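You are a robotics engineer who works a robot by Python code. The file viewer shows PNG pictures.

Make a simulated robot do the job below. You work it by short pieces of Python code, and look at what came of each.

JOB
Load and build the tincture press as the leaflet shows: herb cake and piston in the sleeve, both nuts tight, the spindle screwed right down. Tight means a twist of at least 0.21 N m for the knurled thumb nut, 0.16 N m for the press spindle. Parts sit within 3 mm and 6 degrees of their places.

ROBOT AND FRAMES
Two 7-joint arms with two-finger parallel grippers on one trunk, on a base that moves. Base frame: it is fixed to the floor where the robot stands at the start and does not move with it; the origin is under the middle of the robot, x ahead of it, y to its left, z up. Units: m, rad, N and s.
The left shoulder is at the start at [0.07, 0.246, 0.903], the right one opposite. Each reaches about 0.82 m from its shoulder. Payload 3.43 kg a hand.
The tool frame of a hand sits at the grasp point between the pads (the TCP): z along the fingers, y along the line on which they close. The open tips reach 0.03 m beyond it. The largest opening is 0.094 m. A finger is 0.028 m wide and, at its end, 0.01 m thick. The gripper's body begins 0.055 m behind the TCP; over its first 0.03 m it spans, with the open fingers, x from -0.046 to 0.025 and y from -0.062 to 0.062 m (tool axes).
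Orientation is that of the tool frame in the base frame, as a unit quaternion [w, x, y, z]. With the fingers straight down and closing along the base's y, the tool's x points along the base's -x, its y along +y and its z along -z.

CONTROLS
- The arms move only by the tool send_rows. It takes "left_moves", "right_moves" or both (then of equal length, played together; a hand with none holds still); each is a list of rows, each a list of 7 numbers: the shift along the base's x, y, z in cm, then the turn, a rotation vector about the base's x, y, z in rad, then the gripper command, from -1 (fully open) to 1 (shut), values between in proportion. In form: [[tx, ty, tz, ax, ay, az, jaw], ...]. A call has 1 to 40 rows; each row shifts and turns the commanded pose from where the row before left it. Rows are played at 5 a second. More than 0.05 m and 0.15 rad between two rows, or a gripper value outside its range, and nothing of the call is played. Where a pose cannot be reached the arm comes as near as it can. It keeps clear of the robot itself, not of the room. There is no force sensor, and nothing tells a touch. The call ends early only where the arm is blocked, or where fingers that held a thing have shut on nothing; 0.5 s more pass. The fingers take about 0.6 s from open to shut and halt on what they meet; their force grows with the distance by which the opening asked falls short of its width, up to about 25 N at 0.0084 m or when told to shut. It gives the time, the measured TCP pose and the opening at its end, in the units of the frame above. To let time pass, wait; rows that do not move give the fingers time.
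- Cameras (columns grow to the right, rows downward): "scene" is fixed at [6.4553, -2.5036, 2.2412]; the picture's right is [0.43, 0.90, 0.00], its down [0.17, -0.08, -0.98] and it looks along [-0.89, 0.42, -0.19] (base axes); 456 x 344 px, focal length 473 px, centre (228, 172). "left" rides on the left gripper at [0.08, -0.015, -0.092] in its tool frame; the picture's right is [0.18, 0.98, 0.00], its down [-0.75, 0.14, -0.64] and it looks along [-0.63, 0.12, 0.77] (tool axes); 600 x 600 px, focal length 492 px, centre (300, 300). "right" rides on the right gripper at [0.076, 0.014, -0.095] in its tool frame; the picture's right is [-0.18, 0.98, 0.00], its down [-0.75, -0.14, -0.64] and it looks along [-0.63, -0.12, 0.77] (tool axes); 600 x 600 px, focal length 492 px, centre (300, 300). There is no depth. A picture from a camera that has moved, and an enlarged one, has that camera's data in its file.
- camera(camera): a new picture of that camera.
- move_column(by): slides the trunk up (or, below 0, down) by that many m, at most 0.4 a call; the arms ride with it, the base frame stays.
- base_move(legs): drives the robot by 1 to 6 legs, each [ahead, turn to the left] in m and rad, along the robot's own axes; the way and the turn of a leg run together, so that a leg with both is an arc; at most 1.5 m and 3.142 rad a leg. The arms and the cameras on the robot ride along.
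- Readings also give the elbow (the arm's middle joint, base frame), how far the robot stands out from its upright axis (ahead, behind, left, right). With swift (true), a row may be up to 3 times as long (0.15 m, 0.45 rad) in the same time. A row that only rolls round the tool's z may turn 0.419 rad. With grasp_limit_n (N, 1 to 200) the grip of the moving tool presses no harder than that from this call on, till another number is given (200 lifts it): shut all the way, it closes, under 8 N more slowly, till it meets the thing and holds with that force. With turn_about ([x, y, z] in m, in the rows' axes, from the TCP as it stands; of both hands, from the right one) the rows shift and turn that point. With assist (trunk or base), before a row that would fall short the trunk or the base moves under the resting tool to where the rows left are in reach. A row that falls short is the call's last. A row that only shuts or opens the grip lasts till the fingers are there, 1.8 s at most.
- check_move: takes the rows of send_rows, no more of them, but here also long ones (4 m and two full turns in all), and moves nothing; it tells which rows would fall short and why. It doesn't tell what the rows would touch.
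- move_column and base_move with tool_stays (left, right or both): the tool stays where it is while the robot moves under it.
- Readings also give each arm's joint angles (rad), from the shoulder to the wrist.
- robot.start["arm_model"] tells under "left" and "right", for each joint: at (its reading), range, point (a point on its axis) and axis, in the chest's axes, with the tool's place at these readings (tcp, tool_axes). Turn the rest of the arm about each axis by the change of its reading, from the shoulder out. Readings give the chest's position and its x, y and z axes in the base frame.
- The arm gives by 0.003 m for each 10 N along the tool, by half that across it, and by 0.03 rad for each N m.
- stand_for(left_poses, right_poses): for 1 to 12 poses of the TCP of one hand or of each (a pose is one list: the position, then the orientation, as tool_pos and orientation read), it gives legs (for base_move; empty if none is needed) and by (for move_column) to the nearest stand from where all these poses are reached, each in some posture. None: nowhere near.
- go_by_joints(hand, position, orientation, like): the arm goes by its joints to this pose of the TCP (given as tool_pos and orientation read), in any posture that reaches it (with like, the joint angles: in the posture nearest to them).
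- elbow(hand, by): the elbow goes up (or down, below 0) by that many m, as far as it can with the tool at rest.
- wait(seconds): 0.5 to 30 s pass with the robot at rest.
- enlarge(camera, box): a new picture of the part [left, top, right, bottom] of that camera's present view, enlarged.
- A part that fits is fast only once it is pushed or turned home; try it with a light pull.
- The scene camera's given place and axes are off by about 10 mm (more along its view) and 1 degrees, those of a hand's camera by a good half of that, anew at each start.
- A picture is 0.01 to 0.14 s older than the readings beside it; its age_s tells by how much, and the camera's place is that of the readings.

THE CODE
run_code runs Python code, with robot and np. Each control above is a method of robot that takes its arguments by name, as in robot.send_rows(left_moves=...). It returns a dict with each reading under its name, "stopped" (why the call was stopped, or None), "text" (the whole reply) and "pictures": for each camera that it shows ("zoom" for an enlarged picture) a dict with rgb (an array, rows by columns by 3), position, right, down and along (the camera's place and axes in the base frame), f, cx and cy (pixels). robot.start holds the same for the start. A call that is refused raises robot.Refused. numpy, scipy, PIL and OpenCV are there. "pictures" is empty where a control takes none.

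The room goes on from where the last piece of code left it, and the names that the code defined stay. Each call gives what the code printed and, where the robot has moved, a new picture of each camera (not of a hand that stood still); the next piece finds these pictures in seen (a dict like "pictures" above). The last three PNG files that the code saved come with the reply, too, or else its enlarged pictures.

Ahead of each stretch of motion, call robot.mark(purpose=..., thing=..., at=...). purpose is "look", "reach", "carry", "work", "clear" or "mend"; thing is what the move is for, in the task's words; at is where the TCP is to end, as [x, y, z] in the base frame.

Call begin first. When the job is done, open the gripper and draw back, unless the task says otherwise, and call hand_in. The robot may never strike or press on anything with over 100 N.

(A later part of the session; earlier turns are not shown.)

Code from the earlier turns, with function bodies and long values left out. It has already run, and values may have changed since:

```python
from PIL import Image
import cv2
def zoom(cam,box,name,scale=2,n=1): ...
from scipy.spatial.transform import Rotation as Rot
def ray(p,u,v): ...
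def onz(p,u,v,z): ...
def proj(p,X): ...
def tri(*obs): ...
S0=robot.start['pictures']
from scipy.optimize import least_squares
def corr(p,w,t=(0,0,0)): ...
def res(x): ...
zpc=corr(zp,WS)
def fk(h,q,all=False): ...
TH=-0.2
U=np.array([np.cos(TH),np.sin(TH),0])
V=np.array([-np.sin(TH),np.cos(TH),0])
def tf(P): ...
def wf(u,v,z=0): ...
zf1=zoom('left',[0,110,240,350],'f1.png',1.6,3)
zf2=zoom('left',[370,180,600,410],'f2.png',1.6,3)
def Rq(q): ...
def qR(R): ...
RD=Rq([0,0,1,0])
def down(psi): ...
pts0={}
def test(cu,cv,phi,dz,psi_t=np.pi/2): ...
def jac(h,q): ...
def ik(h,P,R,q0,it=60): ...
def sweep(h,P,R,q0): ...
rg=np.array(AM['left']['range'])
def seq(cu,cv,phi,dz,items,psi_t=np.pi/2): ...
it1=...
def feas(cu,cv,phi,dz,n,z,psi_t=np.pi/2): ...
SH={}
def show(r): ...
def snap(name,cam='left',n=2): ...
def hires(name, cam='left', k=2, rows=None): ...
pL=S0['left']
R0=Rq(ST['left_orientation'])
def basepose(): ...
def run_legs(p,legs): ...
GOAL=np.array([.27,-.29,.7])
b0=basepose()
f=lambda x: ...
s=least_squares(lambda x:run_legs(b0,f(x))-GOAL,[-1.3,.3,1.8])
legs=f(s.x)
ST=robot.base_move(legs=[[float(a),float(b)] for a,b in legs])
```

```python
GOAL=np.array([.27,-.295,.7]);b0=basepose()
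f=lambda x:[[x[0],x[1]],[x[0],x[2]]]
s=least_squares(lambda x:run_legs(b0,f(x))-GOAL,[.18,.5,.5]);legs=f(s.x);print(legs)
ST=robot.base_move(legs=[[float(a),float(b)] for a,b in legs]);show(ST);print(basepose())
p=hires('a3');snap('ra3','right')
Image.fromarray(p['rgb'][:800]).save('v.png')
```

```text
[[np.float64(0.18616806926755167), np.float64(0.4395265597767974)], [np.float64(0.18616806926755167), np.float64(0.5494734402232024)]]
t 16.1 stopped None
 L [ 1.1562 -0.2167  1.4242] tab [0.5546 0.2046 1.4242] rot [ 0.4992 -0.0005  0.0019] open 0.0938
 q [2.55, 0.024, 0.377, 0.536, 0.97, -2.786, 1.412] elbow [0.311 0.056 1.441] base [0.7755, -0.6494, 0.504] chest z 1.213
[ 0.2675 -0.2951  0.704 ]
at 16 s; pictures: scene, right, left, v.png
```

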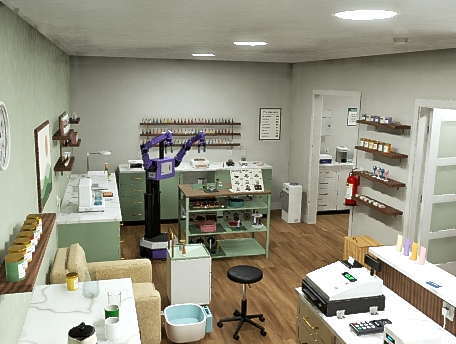

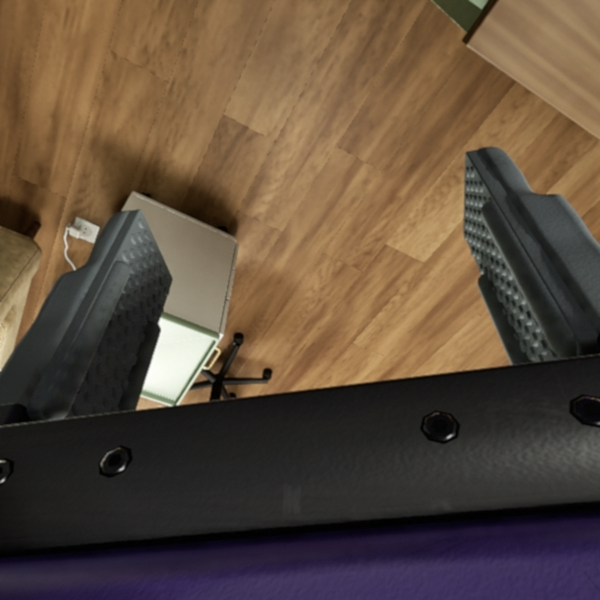

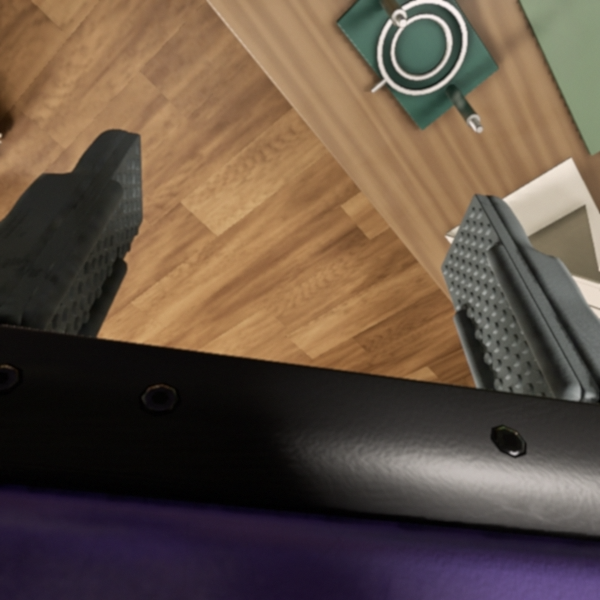

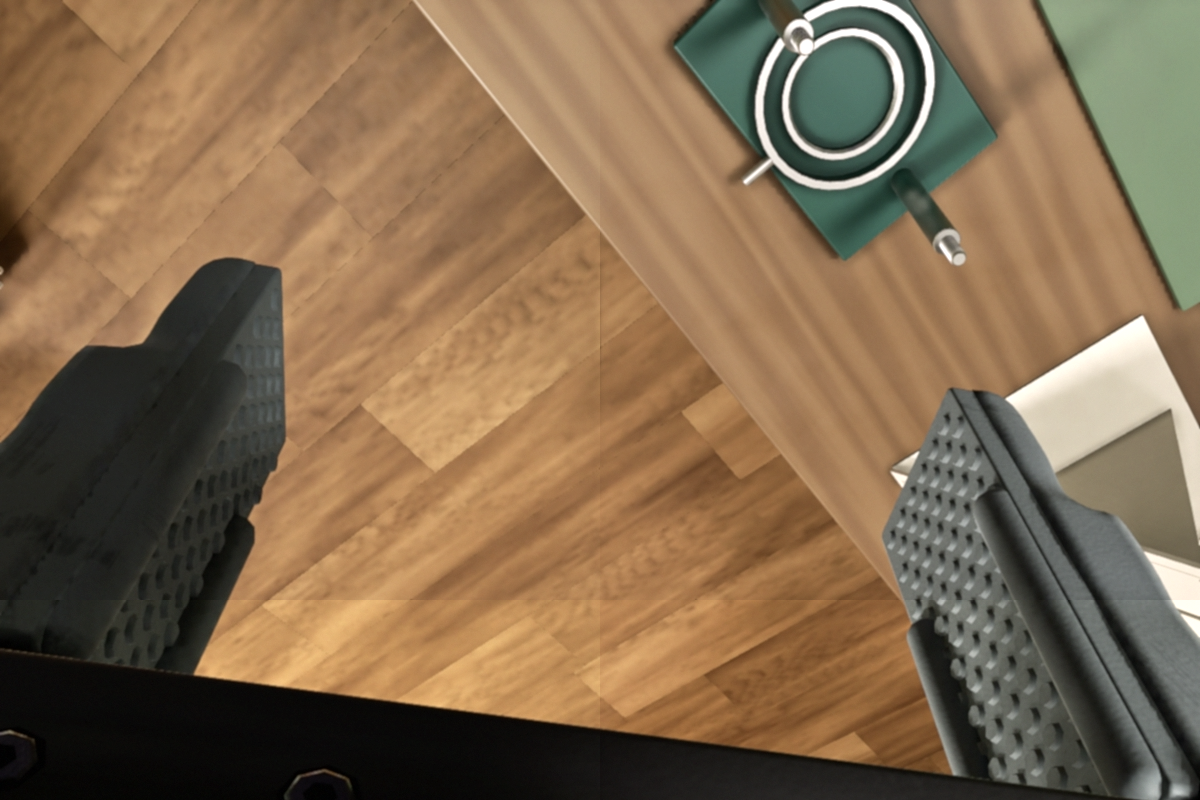

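```python
JAW=-1.0
def jaw(w):return float(np.clip(1-2*w/0.094,-1,1))
def dn(deg):return down(TH+np.radians(deg))
def yaw_now():
    return np.degrees((Rq(ST['left_orientation'])*RD.inv()).as_euler('zxy')[0]-TH)
def plan(wps,R1=None,j1=None,step=.04,astep=.13,rnd=.03,P0=None,R0=None,jspan=(0,1),rspan=(0,1),dyaw=None,nmin=2):
    P0=np.array(ST['left_tool_pos']) if P0 is None else P0
    R0=Rq(ST['left_orientation']) if R0 is None else R0
    W=[P0]+[np.array(w,float) for w in wps];pts=[W[0]]
    for i in range(1,len(W)-1):
        a,b,c=W[i-1],W[i],W[i+1];la,lc=np.linalg.norm(a-b),np.linalg.norm(c-b)
        p=b+(a-b)/la*min(rnd,la/2);q=b+(c-b)/lc*min(rnd,lc/2)
        pts+=[(1-t)**2*p+2*t*(1-t)*b+t*t*q for t in np.linspace(0,1,9)]
    pts=np.array(pts+[W[-1]]);sl=np.r_[0,np.cumsum(np.linalg.norm(np.diff(pts,axis=0),axis=1))]
    R1=R0 if R1 is None else R1
    dy=0 if dyaw is None else dyaw
    w=(R1*(Rot.from_rotvec([0,0,dy])*R0).inv()).as_rotvec()
    ang=(np.linalg.norm(w)+abs(dy))/(rspan[1]-rspan[0])
    m=max(sl[-1]/step,ang/astep);n=max(nmin,int(np.ceil(m)))
    while True:
        v=np.minimum(np.minimum(np.arange(1,n+1),np.arange(n,0,-1))/2.5,1.);
        if v.max()/v.sum()*m<=1.0001:break
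        n+=1
    t=np.cumsum(v)/v.sum();rows=[];Pp=P0;Rp=R0;j1=JAW if j1 is None else j1
    for tt in t:
        P=np.array([np.interp(tt*sl[-1],sl,pts[:,k]) for k in range(3)])
        tr=np.clip((tt-rspan[0])/(rspan[1]-rspan[0]),0,1);R=Rot.from_rotvec(w*tr)*Rot.from_rotvec([0,0,dy*tr])*R0
        tj=np.clip((tt-jspan[0])/(jspan[1]-jspan[0]),0,1)
        rows.append([*((P-Pp)*100),*(R*Rp.inv()).as_rotvec(),JAW+(j1-JAW)*tj]);Pp=P;Rp=R
    return [[float(x) for x in r] for r in rows]
def play(rows,check=True,quiet=False,**kw):
    global ST,JAW
    if check:
        t=robot.check_move(left_moves=rows)['text']
        if 'every row' not in t:raise RuntimeError(t)
    ST=robot.send_rows(left_moves=rows,**kw);JAW=rows[-1][6]
    if not quiet:show(ST)
    if ST['stopped']:raise RuntimeError(ST['text'])
    return ST
def view(name,k=2):
    p=hires(name,k=k);Image.fromarray(p['rgb'][:400*k]).save('v.png');return p
robot.mark(purpose='reach',thing='sleeve',at=wf(.077,.3375,.96).tolist())
T=wf(.36,.21,1.28);play(plan([T],dn(88)));print(T,ST['text'],ST['pictures'].keys())
view('b1');
```

```text
t 18.4 stopped None
 L [ 0.9672 -0.1759  1.2834] tab [0.3613 0.207  1.2834] rot [ 1.3298  0.0037 -0.0047] open 0.0938
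 q [2.96, 1.068, 0.721, 1.871, -0.059, -2.337, 2.323] elbow [0.046 0.161 1.364] base [0.7754, -0.6494, 0.504] chest z 1.2135
[ 0.9665 -0.1727  1.28  ] time_s: 18.4
left_tool_pos: [0.9672, -0.1759, 1.2834]
left_orientation: [0.003, -0.617, 0.787, 0.0]
left_opening: 0.0938
left_joint angles: [2.96, 1.068, 0.721, 1.871, -0.059, -2.337, 2.323]
left_elbow: [0.6485, -0.1587, 1.3637]
right_tool_pos: [1.201, -0.659, 1.4488]
right_orientation: [0.001, -0.248, 0.969, 0.002]
right_opening: 0.0939
right_joint angles: [2.962, 0.562, 0.913, 1.381, 0.689, -2.796, 1.911]
right_elbow: [1.0772, -0.9197, 1.4648]
left joints allow a turn about the tool's z of: [5.76, -0.524]
trunk travel left (down, up): [-0.793, 0.047]
robot x, y, heading: [0.7754, -0.6494, 0.504]
stands out: [0.448, 0.272, 0.568, 0.461]
chest position: [0.7782, -0.6499, 1.2135]
chest axes: [[0.8776, 0.4794, -0.0001], [-0.4794, 0.8776, 0.0004], [0.0002, -0.0003, 1.0]] dict_keys([])
at 18 s; pictures: scene, left, v.png
```

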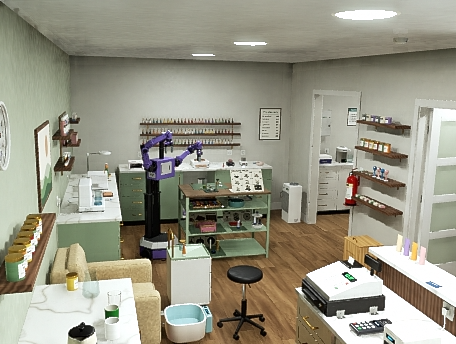

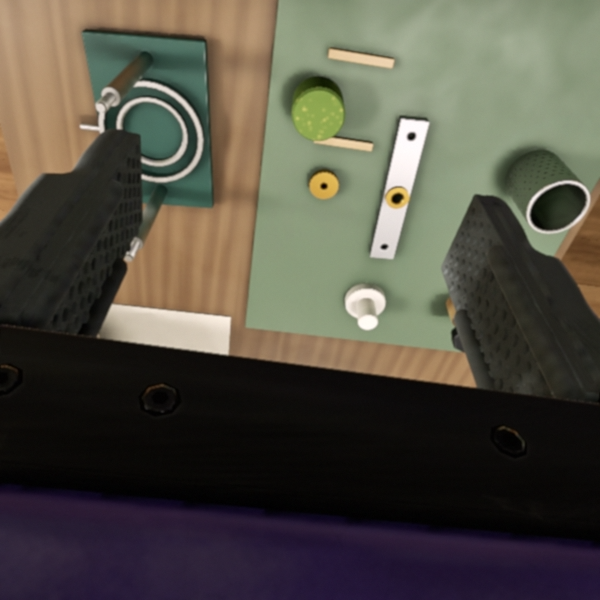

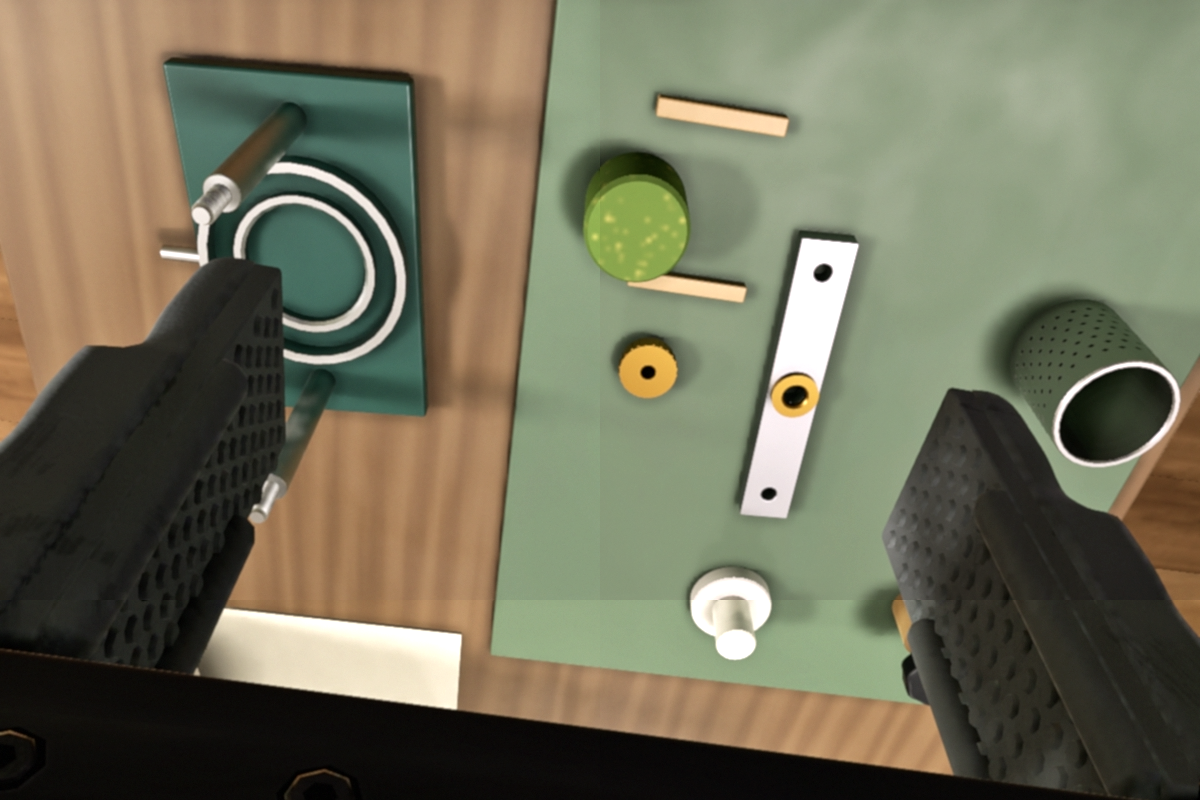

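```python
for yw in(90,115):
  for T in([wf(.1,.3,1.1)],[wf(.25,.33,1.15),wf(.1,.32,1.08)],[wf(.2,.25,1.18)]):
    rows=plan(T,dn(yw));print(len(rows),robot.check_move(left_moves=rows)['text'][:250])
print(tri((SH['a3'],958,259),(SH['b1'],258,517)),tri((SH['a3'],806,47),(SH['b1'],202,215)),tri((SH['a3'],1183,308),(SH['b1'],492,654),(SH['a1'],513,656)))
```

```text
10 left hand would fall short: row 4, 5, 6, 7, 8, 9, 10 (row 4: joint 1, 6 at its end (1 is at the shoulder); short by 0.035 m and 0.0 rad; another posture of the arm reaches the last pose; with assist the robot looks for a place from which the rows are
11 every row is in reach
7 left hand would fall short: row 4, 5, 6, 7 (row 4: joint 1, 6 at its end (1 is at the shoulder); short by 0.032 m and 0.0 rad; another posture of the arm reaches the last pose; with assist the robot looks for a place from which the rows are in reach)
10 left hand would fall short: row 4, 5, 6, 7, 8, 9, 10 (row 4: joint 1, 6 at its end (1 is at the shoulder); short by 0.035 m and 0.052 rad; another posture of the arm reaches the last pose; with assist the robot looks for a place from which the rows a
11 every row is in reach
7 left hand would fall short: row 4, 5, 6, 7 (row 4: joint 1, 6 at its end (1 is at the shoulder); short by 0.032 m and 0.07 rad; another posture of the arm reaches the last pose; with assist the robot looks for a place from which the rows are in reach
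(array([ 1.1242, -0.0148,  1.0254]), [0.0038, 0.0038]) (array([ 1.1067, -0.1448,  1.0293]), [0.0037, 0.0037]) (array([1.0617, 0.2143, 0.8738]), [0.0052, 0.0054, 0.0039])
at 18 s; pictures: scene
```

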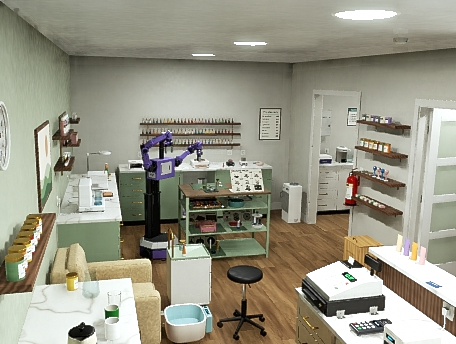

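```python
C0=np.array([0.0795,-0.0147,-0.0918])
for n in('a0','a1','a2','a3','b1'):
    p=SH[n];print(n,p['R'].inv().apply(p['position']-p['P']),p['R'].inv().apply(p['along']),p['R'].inv().apply(p['right']))
A0=np.array([[.1837,.983,0],[-.7528,.1407,-.643],[-.6321,.1181,.7658]]);A0=Rot.from_matrix(A0.T).as_matrix().T
CAL=np.zeros(6)
def cam(n,cal=None,dP=None):
    cal=CAL if cal is None else cal
    p=SH[n] if isinstance(n,str) else n
    R=p['R'];P=p['P']
    if dP is not None:R=Rot.from_rotvec(dP[:3])*R;P=P+dP[3:]
    A=R.apply(Rot.from_rotvec(cal[:3]).apply(A0))
    return dict(position=P+R.apply(C0+cal[3:]),right=A[0],down=A[1],along=A[2],f=p['f'],cx=p['cx'],cy=p['cy'],rgb=p['rgb'],P=P,R=R)
def toolcam(p,cal=None):
    p=SH[p] if isinstance(p,str) else p
    return cam(dict(P=np.zeros(3),R=Rot.identity(),f=p['f'],cx=p['cx'],cy=p['cy'],rgb=p['rgb']),cal)
def crop(items,name='c.png',h=60,s=4,cols=3):
    ims=[]
    for n,u,v in items:
        im=SH[n]['rgb'];u=int(u);v=int(v)
        im=cv2.copyMakeBorder(im,h,h,h,h,0)[v:v+2*h,u:u+2*h];im=cv2.resize(im,None,fx=s,fy=s,interpolation=cv2.INTER_CUBIC)
        cv2.drawMarker(im,(h*s,h*s),(255,0,0),cv2.MARKER_CROSS,12,1);cv2.putText(im,f'{n} {u},{v}',(4,16),0,.55,(255,0,255),1);ims.append(im)
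    while len(ims)%cols:ims.append(ims[0]*0)
    Image.fromarray(np.vstack([np.hstack(ims[i:i+cols]) for i in range(0,len(ims),cols)])).save(name)
OBS={'stud1':[('a3',806,47),('b1',202,215)],'stud2':[('a3',958,259),('b1',258,517)],
'm4':[('a3',1183,308),('b1',492,654),('a1',513,656)],'m2':[('a0',725,594),('a1',683,294)],
'leaf':[('a1',494,667),('a3',1143,316),('b1',461,634)],'hole2':[('a1',364,471),('b1',769,493)],'pist':[('a1',472,537),('b1',735,644)],
'bc':[('a1',293,635),('a3',996,136),('b1',425,414)]}
crop([o for v in OBS.values() for o in v],h=30,s=5,cols=5)
```

```text
a0 [ 0.0784 -0.0135 -0.0914] [-0.6317  0.1179  0.7662] [0.1837 0.983  0.0002]
a1 [ 0.0806 -0.0141 -0.0908] [-0.6304  0.1178  0.7674] [ 0.1836  0.983  -0.0001]
a2 [ 0.0792 -0.0156 -0.0912] [-0.6303  0.1184  0.7673] [0.1848 0.9828 0.0002]
a3 [ 0.0813 -0.0151 -0.0916] [-0.6337  0.1182  0.7645] [0.1854 0.9827 0.0017]
b1 [ 0.0808 -0.0146 -0.0914] [-0.6302  0.1197  0.7672] [ 0.1858  0.9826 -0.0006]
at 18 s; pictures: c.png
```

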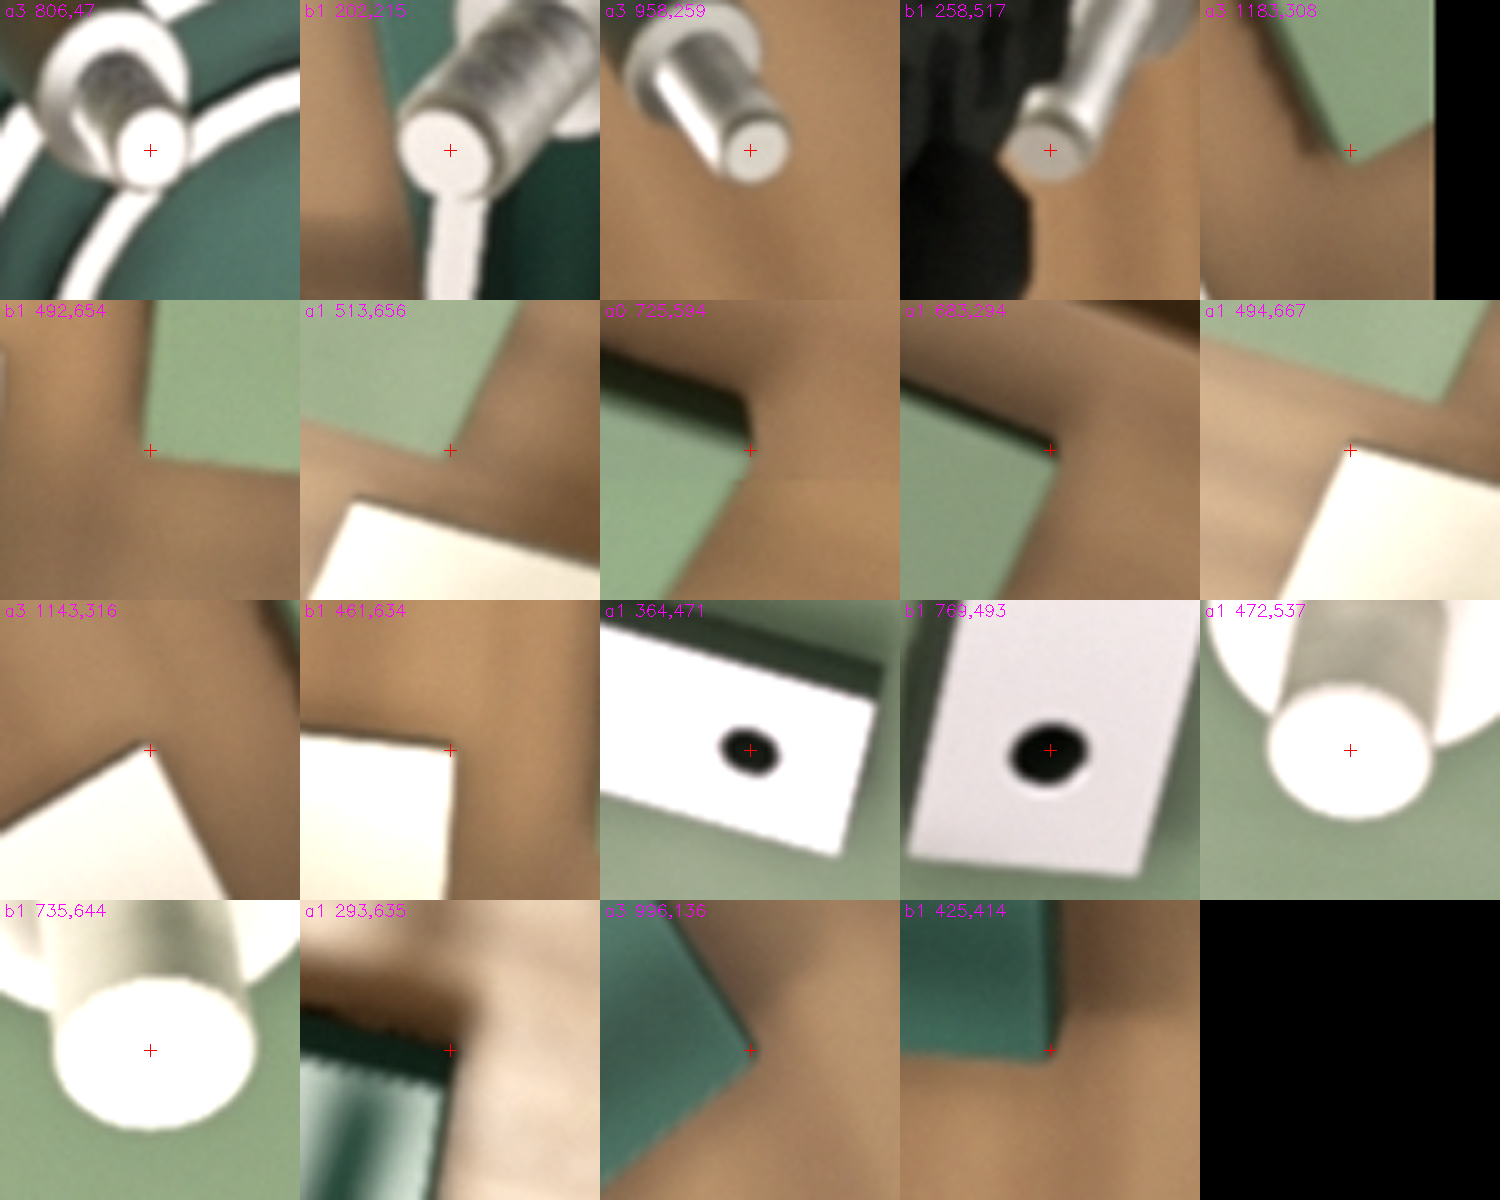

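```python
r=robot.camera(camera='left');print(r.keys(),r['text']);print(r['pictures']['left']['position'],SH['b1']['position'],seen.get('left',{}).get('position'))
r=robot.camera(camera='right');print(r['pictures']['right']['position'],SH['ra3']['position'],SH['ra3']['P'],ST['right_tool_pos'],r['pictures']['right']['along'],SH['ra3']['along'])
OBS={'stud1':[('a3',806.6,46.4),('b1',201.2,215.8)],'stud2':[('a3',958.6,259.2),('b1',257.8,517)],
'm4':[('a3',1183.6,311.2),('b1',490.4,655.2),('a1',512,658.2)],'m2':[('a0',725.6,594.6),('a1',684.8,296.6)],
'leaf':[('a1',494,666),('a3',1143,315),('b1',462,633.8)],'hole2':[('a1',364,471.4),('b1',768.6,493.8)],'pist':[('a1',472,537.4),('b1',736,644.6)],
'bc':[('a1',292,642),('a3',997,136.6),('b1',425,416.4)]}
FING=[(zf1,(562/1.6,97/1.6),(1,-1)),(zf1,(571/1.6,447/1.6),(-1,-1)),(zf2,(436/1.6,60/1.6),(1,1)),(zf2,(296/1.6,372/1.6),(-1,1))]
def camtool(p):
    Rc=np.array([p['right'],p['down'],p['along']]).T
    R=Rot.from_matrix(Rc@A0);return np.array(p['position'])-R.apply(C0),R
for p in SH.values():
    if p['cam']=='left':p['Pr'],p['Rr']=p['P'],p['R'];p['Pc'],p['Rc']=camtool(p)
def usesrc(w):
    for p in SH.values():
        if p['cam']=='left':
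            p['P']=p['Pr']*(1-w)+p['Pc']*w;p['R']=Rot.from_rotvec((p['Rc']*p['Rr'].inv()).as_rotvec()*w)*p['Rr']
def bundle(fing=True,sp=.0007,sr=.0012):
    names=list(OBS);views=sorted({o[0] for v in OBS.values() for o in v})
    X0=[tri(*[(cam(n),u,v) for n,u,v in OBS[k]])[0] for k in names]
    def rs(x):
        cal=x[:6];hw=x[6];d=x[7:7+6*len(views)].reshape(-1,6);X=x[7+6*len(views):].reshape(-1,3)
        cs={n:cam(n,cal,d[i]) for i,n in enumerate(views)}
        r=[cal[:3]/.01,cal[3:]/.006,(d[:,:3]/sr).ravel(),(d[:,3:]/sp).ravel(),[(hw-.0135)/.001]]
        for k,P in zip(names,X):
            for n,u,v in OBS[k]:r.append((proj(cs[n],P)-[u,v])/(.7*cs[n]['f']/983))
        if fing:
            for p,uv,(a,b) in FING:r.append((proj(toolcam(p,cal),[a*hw,b*.047,.03])-uv)/p['f']*.14/.0003)
        return np.concatenate(r)
    s=least_squares(rs,np.r_[CAL,.0135,np.zeros(6*len(views)),np.ravel(X0)],x_scale=.001)
    sd=np.sqrt(np.diag(np.linalg.inv(s.jac.T@s.jac)))
    print('cost',round(2*s.cost,1),'dof',len(s.fun)-len(s.x),'cal',s.x[:7],'sd',sd[:7])
    return s.x[:6],dict(zip(names,s.x[7+6*len(views):].reshape(-1,3))),dict(zip(views,s.x[7:7+6*len(views)].reshape(-1,6))),s
for w in(0,1,.5):
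    usesrc(w)
    for fg in(False,True):cal,X,D,s=bundle(fg)
for k in X:print(k,tf(X[k]))
print(s.fun[-8:])
```

```text
dict_keys(['stopped', 'text', 'taken', 'pictures']) taken
[ 0.9617 -0.2582  1.3745] [ 0.9617 -0.2582  1.3745] [ 0.9617 -0.2582  1.3745]
[ 1.1286 -0.6842  1.5441] [ 1.1299 -0.6829  1.5447] [ 1.2024 -0.6577  1.4492] [1.201, -0.659, 1.4488] [ 0.6109  0.2002 -0.766 ] [ 0.609  0.202 -0.767]
cost 6.5 dof 14 cal [ 0.0062 -0.0027  0.0039 -0.0079  0.0007 -0.      0.0135] sd [0.0029 0.0035 0.0023 0.002  0.0022 0.006  0.001 ]
cost 8.7 dof 22 cal [ 0.0071 -0.0019  0.0033 -0.0086  0.0012 -0.0059  0.0135] sd [0.0021 0.0024 0.0017 0.0004 0.0004 0.0005 0.0002]
cost 5.7 dof 14 cal [ 0.0063 -0.0054  0.0029 -0.0067 -0.0007 -0.      0.0135] sd [0.0029 0.0035 0.0023 0.002  0.0022 0.006  0.001 ]
cost 8.6 dof 22 cal [ 0.0084 -0.0026  0.0033 -0.0085  0.0014 -0.0059  0.0136] sd [0.0021 0.0024 0.0017 0.0004 0.0004 0.0005 0.0002]
cost 5.9 dof 14 cal [ 0.0062 -0.0041  0.0034 -0.0073  0.     -0.      0.0135] sd [0.0029 0.0035 0.0023 0.002  0.0022 0.006  0.001 ]
cost 8.3 dof 22 cal [ 0.0078 -0.0023  0.0033 -0.0085  0.0013 -0.0059  0.0136] sd [0.0021 0.0024 0.0017 0.0004 0.0004 0.0005 0.0002]
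stud1 [0.4996 0.2762 1.0254]
stud2 [0.4908 0.4086 1.0241]
m4 [0.3861 0.6059 0.8909]
m2 [0.0279 0.6072 0.89  ]
leaf [0.407  0.5954 0.8846]
hole2 [0.2348 0.4403 0.9033]
pist [0.2367 0.5286 0.9382]
bc [0.4351 0.4222 0.8966]
[-0.0687  0.5472 -0.0262  0.1354  0.3964 -0.4119 -0.268  -0.2421]
at 18 s; pictures: none, as the robot has not moved
```

```python
CAL=cal
from scipy.ndimage import map_coordinates,gaussian_filter
_snap=snap
def snap(name,cam='left',n=2):
    p=_snap(name,cam,n)
    if cam=='left':
        p['Pr'],p['Rr']=p['P'],p['R'];p['Pc'],p['Rc']=camtool(p);p['q']=ST['left_joint angles'];usesrc(.5)
    return p
def circ(C,r,a):return np.array(C)+r*(np.outer(np.cos(a),U)+np.outer(np.sin(a),V))
def edges(c,C,r,sr=5,sign=0,arc=None,n=90,thr=4,sig=1.0):
    # arc: (from,to) in degrees, 0 = toward the camera
    d=np.array(c['position'])-C;a0=np.arctan2(d@V,d@U)
    arcs=[(-180,180)] if arc is None else (arc if isinstance(arc,list) else [arc])
    a=np.concatenate([a0+np.radians(np.arange(x,y,360/n)) for x,y in arcs])
    p=proj(c,circ(C,r,a));t=proj(c,circ(C,r,a+.01))-p;nn=np.c_[t[:,1],-t[:,0]];nn/=np.linalg.norm(nn,axis=1)[:,None]
    nn*=np.sign((nn*(p-proj(c,C))).sum(1))[:,None]
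    return along_edges(c,p,nn,sr,sign,thr,sig)
def along_edges(c,p,nn,sr=5,sign=0,thr=4,sig=1.0):
    im=gaussian_filter(c['rgb'].astype(np.float32),(sig,sig,0));ss=np.arange(-sr,sr+.01,.25);out=[]
    for pp,n_ in zip(p,nn):
        q=pp+ss[:,None]*n_
        if q.min()<2 or q[:,0].max()>im.shape[1]-2 or q[:,1].max()>im.shape[0]-2:continue
        v=np.stack([map_coordinates(im[...,k],[q[:,1]-.5,q[:,0]-.5],order=1) for k in range(3)],1)
        g=gaussian_filter(np.gradient(v,axis=0)*4,(2,0));m=np.linalg.norm(g,axis=1)/1.73
        if sign:m=m*(np.sign(g.sum(1))==sign)
        i=m.argmax()
        if m[i]>thr and 0<i<len(ss)-1:out.append(q[i])
    return np.array(out).reshape(-1,2)
def onzv(c,uv,z):
    uv=np.array(uv,float);d=c['along']+np.outer(uv[:,0]-c['cx'],c['right'])/c['f']+np.outer(uv[:,1]-c['cy'],c['down'])/c['f']
    return c['position']+d*((z-c['position'][2])/d[:,2])[:,None]
def cfit(c,uv,z,r=None,C0_=None):
    Q=onzv(c,uv,z)[:,:2];m=Q.mean(0) if C0_ is None else np.array(C0_)[:2];r0=np.linalg.norm(Q-m,axis=1).mean()
    s=least_squares(lambda x:np.linalg.norm(Q-x[:2],axis=1)-(x[2] if r is None else r),[*m,r0],loss='cauchy',f_scale=.0002,x_scale=.001)
    return np.array([*s.x[:2],z]),(s.x[2] if r is None else r),s.fun
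OV=[]
def fitc(c,C,r,lab='',sr=6,fixr=False,**kw):
    for s_ in(sr,max(2,sr/2)):
        e=edges(c,C,r,s_,**kw);C,r,f=cfit(c,e,C[2],r if fixr else None,C)
    ok=np.abs(f)<.0004
    if lab:print(lab,tf(C),'r %.4f'%r,'n',ok.sum(),len(e),'rms %.2f'%(1000*f[ok].std()))
    OV.append((C,r,e[ok]));return C,r,e[ok]
def overlay(c,name='o.png',box=None,s=1,extra=()):
    im=c['rgb'];box=box or[0,0,im.shape[1],im.shape[0]*2//3]
    im=cv2.resize(im[box[1]:box[3],box[0]:box[2]],None,fx=s,fy=s,interpolation=cv2.INTER_CUBIC).copy();o=np.array(box[:2])
    for C,r,e in OV+[(C,r,[]) for C,r in extra]:
        for q in (proj(c,circ(C,r,np.linspace(0,6.283,60)))-o)*s:cv2.circle(im,(int(q[0]),int(q[1])),1,(255,0,0),-1)
        for q in e:q=(q-o)*s;cv2.circle(im,(int(q[0]),int(q[1])),1,(0,80,255),-1)
    OV.clear();Image.fromarray(im).save(name)
c=cam('b1')
for z in(.955,.96,.965):
    C,r,_=cfit(c,[(1180,395),(1052,425),(1135,361),(1100,467)],z);print(tf(C),r)
C,r,_=cfit(c,[(1014,365),(1040,315),(1080,299),(1112,311)],.89);print(tf(C),r)
C,r,_=cfit(c,[(1180,395),(1052,425),(1135,361),(1100,467)],.96);Cs,rs_,_=fitc(c,C,r,'sleeve top',sign=-1)
fitc(c,Cs*[1,1,0]+[0,0,.89],rs_,'sleeve bot',arc=(-80,80),fixr=True)
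Ck,rk,_=fitc(c,onz(c,636,227,.925),.0225,'cake top')
fitc(c,Ck*[1,1,0]+[0,0,.89],rk,'cake bot',arc=(-80,80),fixr=True)
fitc(c,onz(c,648,372,.905),.015,'nut2')
fitc(c,onz(c,794,396,.907),.012,'boss')
C,r,_=cfit(c,[(233,248),(375,275),(290,195),(320,332)],.903);fitc(c,C,r,'ring',sign=-1)
C,r,_=cfit(c,[(407,280),(280,162),(320,364),(198,245)],.908);fitc(c,C,r,'tray',sign=-1)
overlay(c)
for a,b in[((548,497),(548,345)),((570,615),(570,532)),((742,600),(742,568)),((1051,546),(1051,441)),((962,494),(962,336)),((611,690),(615,385)),((611,690),(615,445))]:
    P=onz(zpc,a[0]/3,a[1]/3,.89);d=(P-zpc['position'])@zpc['along'];print(a,(a[1]-b[1])/3/zpc['f']*d/.976)
```

```text
[0.0947 0.3378 0.955 ] 0.02930088022776885
[0.098  0.3354 0.96  ] 0.02895345949976861
[0.1012 0.3331 0.965 ] 0.028606519281933
[0.0971 0.3344 0.89  ] 0.027167619952174944
sleeve top [0.0973 0.3356 0.96  ] r 0.0286 n 79 89 rms 0.13
sleeve bot [0.097  0.3353 0.89  ] r 0.0286 n 14 14 rms 0.12
cake top [0.3377 0.2932 0.925 ] r 0.0242 n 45 67 rms 0.19
cake bot [0.337  0.2933 0.89  ] r 0.0242 n 29 34 rms 0.13
nut2 [0.3174 0.3733 0.905 ] r 0.0153 n 89 90 rms 0.09
boss [0.2379 0.374  0.907 ] r 0.0135 n 54 76 rms 0.14
ring [0.4956 0.343  0.903 ] r 0.0345 n 73 75 rms 0.07
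tray [0.4953 0.3426 0.908 ] r 0.0504 n 57 59 rms 0.11
(548, 497) 0.06937886024636565
(570, 615) 0.03649445730834214
(742, 600) 0.014150964906019794
(1051, 546) 0.047322945670283355
(962, 494) 0.0723740607870285
(611, 690) 0.1310706343065008
(611, 690) 0.10528624722981209
at 18 s; pictures: o.png
```

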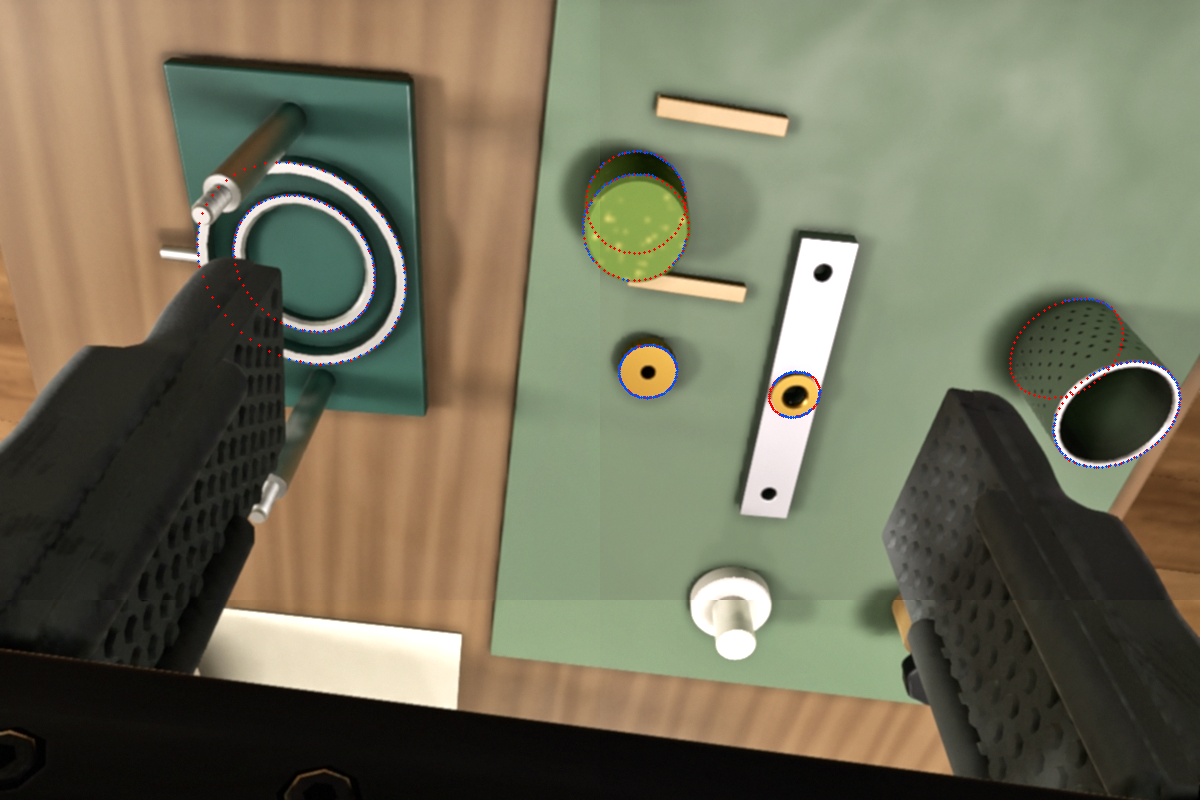

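```python
T=wf(.0972,.3355,1.015)
robot.mark(purpose='reach',thing='sleeve',at=wf(.0972,.3355,.958).tolist())
play(plan([wf(.25,.335,1.15),wf(.0972,.3355,1.07),T],dn(115),rnd=.08,step=.045));print(tf(T),yaw_now())
p=view('s1');print(tf(p['Pc']))
c=cam('s1');Cs,rs_,_=fitc(c,Cs,rs_,'sleeve top',sign=-1,sr=12);fitc(c,Cs,rs_-.003,'inner',sign=1,sr=8)
fitc(c,Cs*[1,1,0]+[0,0,.89],rs_,'sleeve bot',arc=(-65,65),fixr=True);overlay(c,'v.png')
```

```text
t 21.2 stopped None
 L [0.7304 0.0046 1.0121] tab [0.0933 0.3369 1.0121] rot [ 1.8133 -0.0066  0.0077] open 0.0938
 q [2.19, 2.173, 1.204, 1.936, -0.969, -2.34, 1.97] elbow [-0.083  0.064  1.119] base [0.7754, -0.6494, 0.506] chest z 1.2127
[0.0972 0.3355 1.015 ] 115.3557449539911
[0.0936 0.3375 1.0115]
sleeve top [0.0978 0.3345 0.96  ] r 0.0288 n 52 60 rms 0.08
inner [0.0978 0.3345 0.96  ] r 0.0256 n 83 86 rms 0.13
sleeve bot [0.0971 0.3347 0.89  ] r 0.0288 n 8 8 rms 0.06
at 21 s; pictures: scene, left, v.png
```

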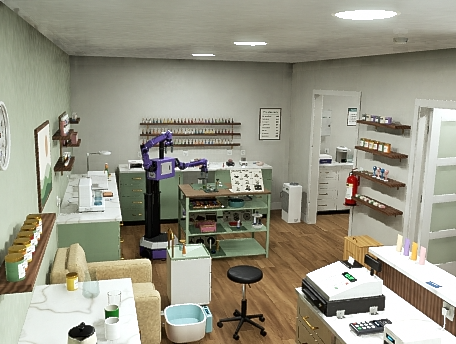

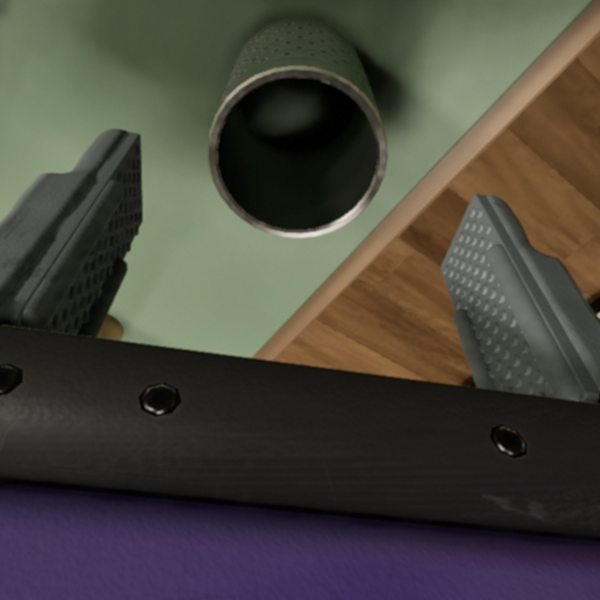

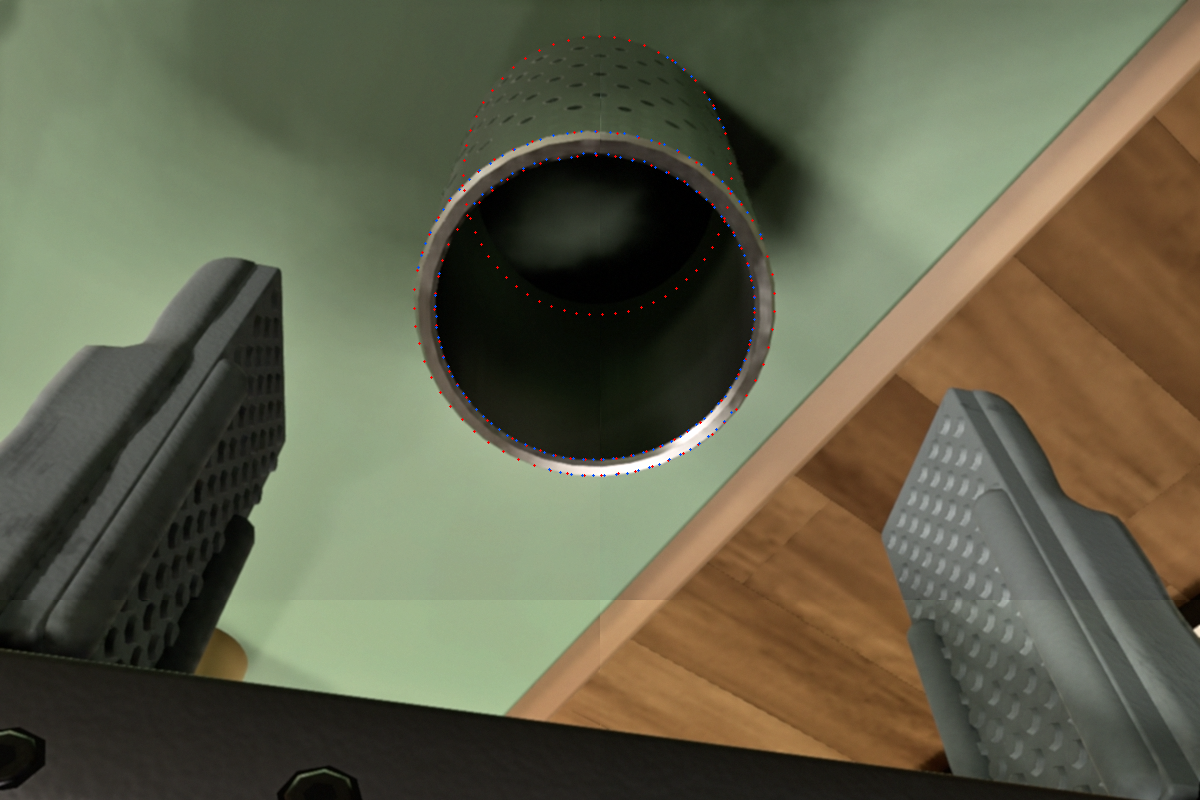

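```python
def here():
    p=snap('_now',n=1);return p['P'].copy(),p['R']
def go(wps,R1=None,j1=None,lim=None,**kw):
    P,R=here()
    rows=plan(wps,R1,j1,P0=P,R0=R,**kw)
    play(rows,**({} if lim is None else dict(grasp_limit_n=lim)))
    P,R=here();print(' err mm',((tf(P)-tf(wps[-1]))*1000).round(1),'rot',(R*(R1 if R1 is not None else R).inv()).as_rotvec())
def grip(j,lim=None):
    play([[0,0,0,0,0,0,j]],check=False,**({} if lim is None else dict(grasp_limit_n=lim)))
go([Cs*[1,1,0]+[0,0,.962]],dn(115),jaw(.076),step=.025)
grip(1,15)
p=view('s2')
c=cam('s2');C,r,_=fitc(c,Cs,.0256,'inner',sign=1,sr=14);print('in tool',p['R'].inv().apply(C-p['P']));overlay(c,'v.png')
```

```text
t 22.4 stopped None
 L [0.7364 0.0008 0.9637] tab [0.1    0.3343 0.9637] rot [ 1.8062  0.0047 -0.0037] open 0.0762
 q [2.288, 2.251, 1.042, 1.943, -1.164, -2.217, 1.862] elbow [-0.078  0.051  1.096] base [0.7754, -0.6494, 0.504] chest z 1.2129
 err mm [ 1.4 -0.2  1. ] rot [ 0.0032 -0.0038 -0.0009]
t 23.4 stopped None
 L [0.7361 0.0006 0.9639] tab [0.0997 0.3341 0.9639] rot [ 1.8062  0.0047 -0.0037] open 0.0571
 q [2.286, 2.251, 1.044, 1.944, -1.164, -2.217, 1.861] elbow [-0.078  0.051  1.096] base [0.7754, -0.6494, 0.504] chest z 1.2129
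inner [0.0983 0.3351 0.96  ] r 0.0257 n 82 82 rms 0.12
in tool [-0.0012  0.0001  0.0033]
at 23 s; pictures: scene, left, v.png
```

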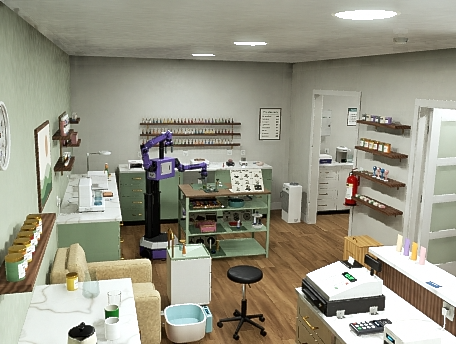

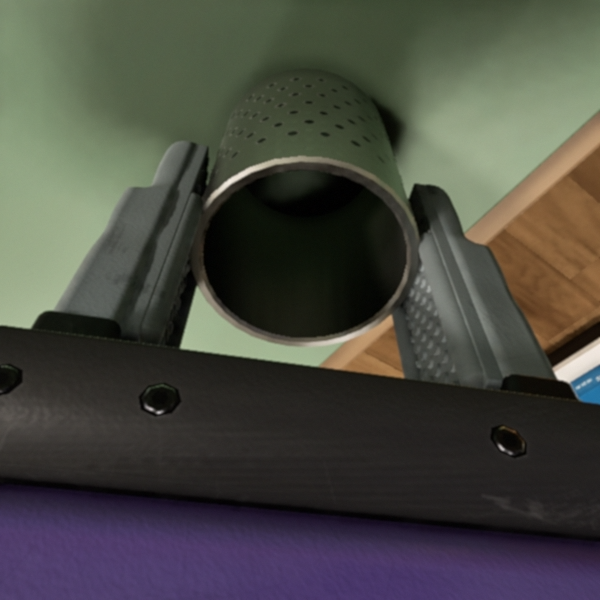

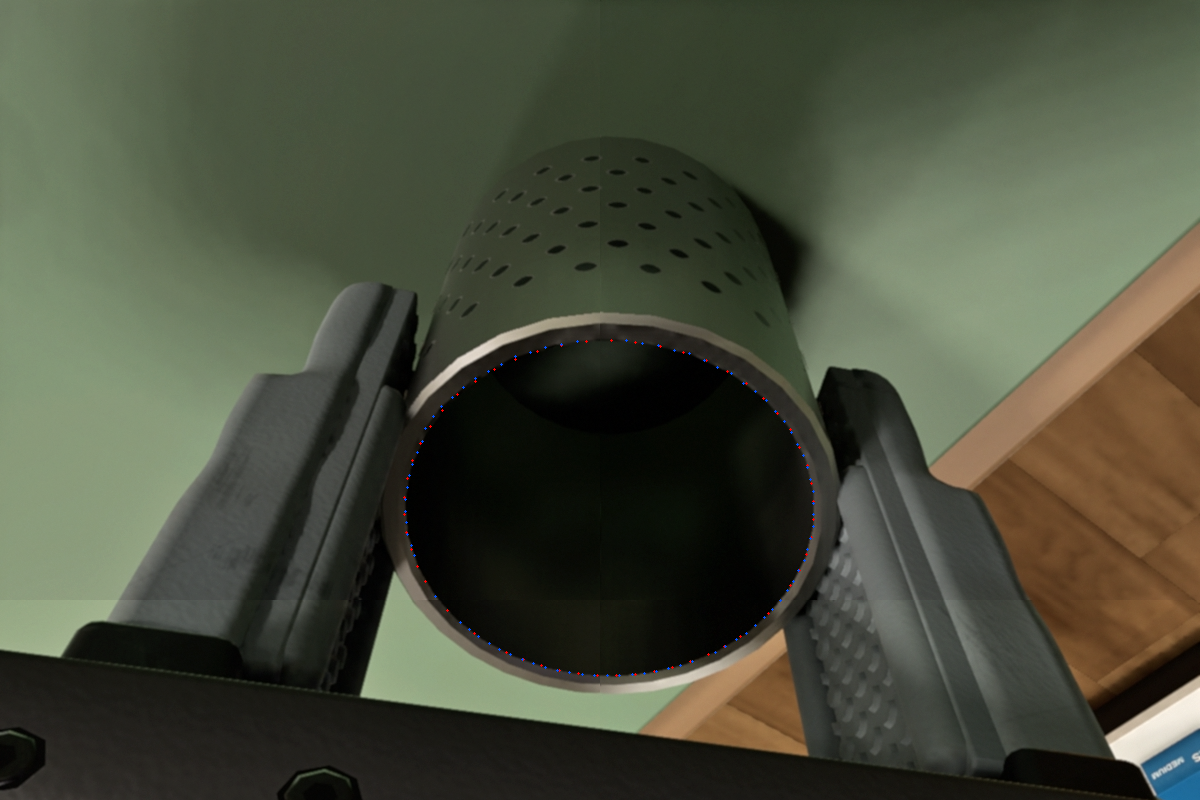

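```python
PC=wf(.4954,.3427,0)
offS=np.array([-.0012,0,.0733])
def tcp_for(X,off,R):return np.array(X)-R.apply(off)
Z=np.array([0,0,1.])
R=dn(120)
T=tcp_for(PC+Z*.922,offS,R)
robot.mark(purpose='carry',thing='sleeve',at=tcp_for(PC+Z*.897,offS,R).tolist())
P,_=here()
go([P*[1,1,0]+Z*1.06,T*[1,1,0]+Z*1.06,T],R,rnd=.05)
p=view('s3');zoom('scene',[186,160,231,198],'sc.png',2,3);
```

```text
t 27.0 stopped None
 L [ 1.1262 -0.0722  0.993 ] tab [0.4965 0.3402 0.993 ] rot [ 1.8962 -0.0007 -0.0044] open 0.0571
 q [1.834, 0.876, 1.1, 1.382, -0.876, -1.602, 2.314] elbow [0.187 0.228 1.253] base [0.7754, -0.6494, 0.506] chest z 1.2122
 err mm [ 0.9 -1.6 -2. ] rot [-0.0005 -0.0039  0.0038]
at 27 s; pictures: scene, left, v.png, sc.png
```

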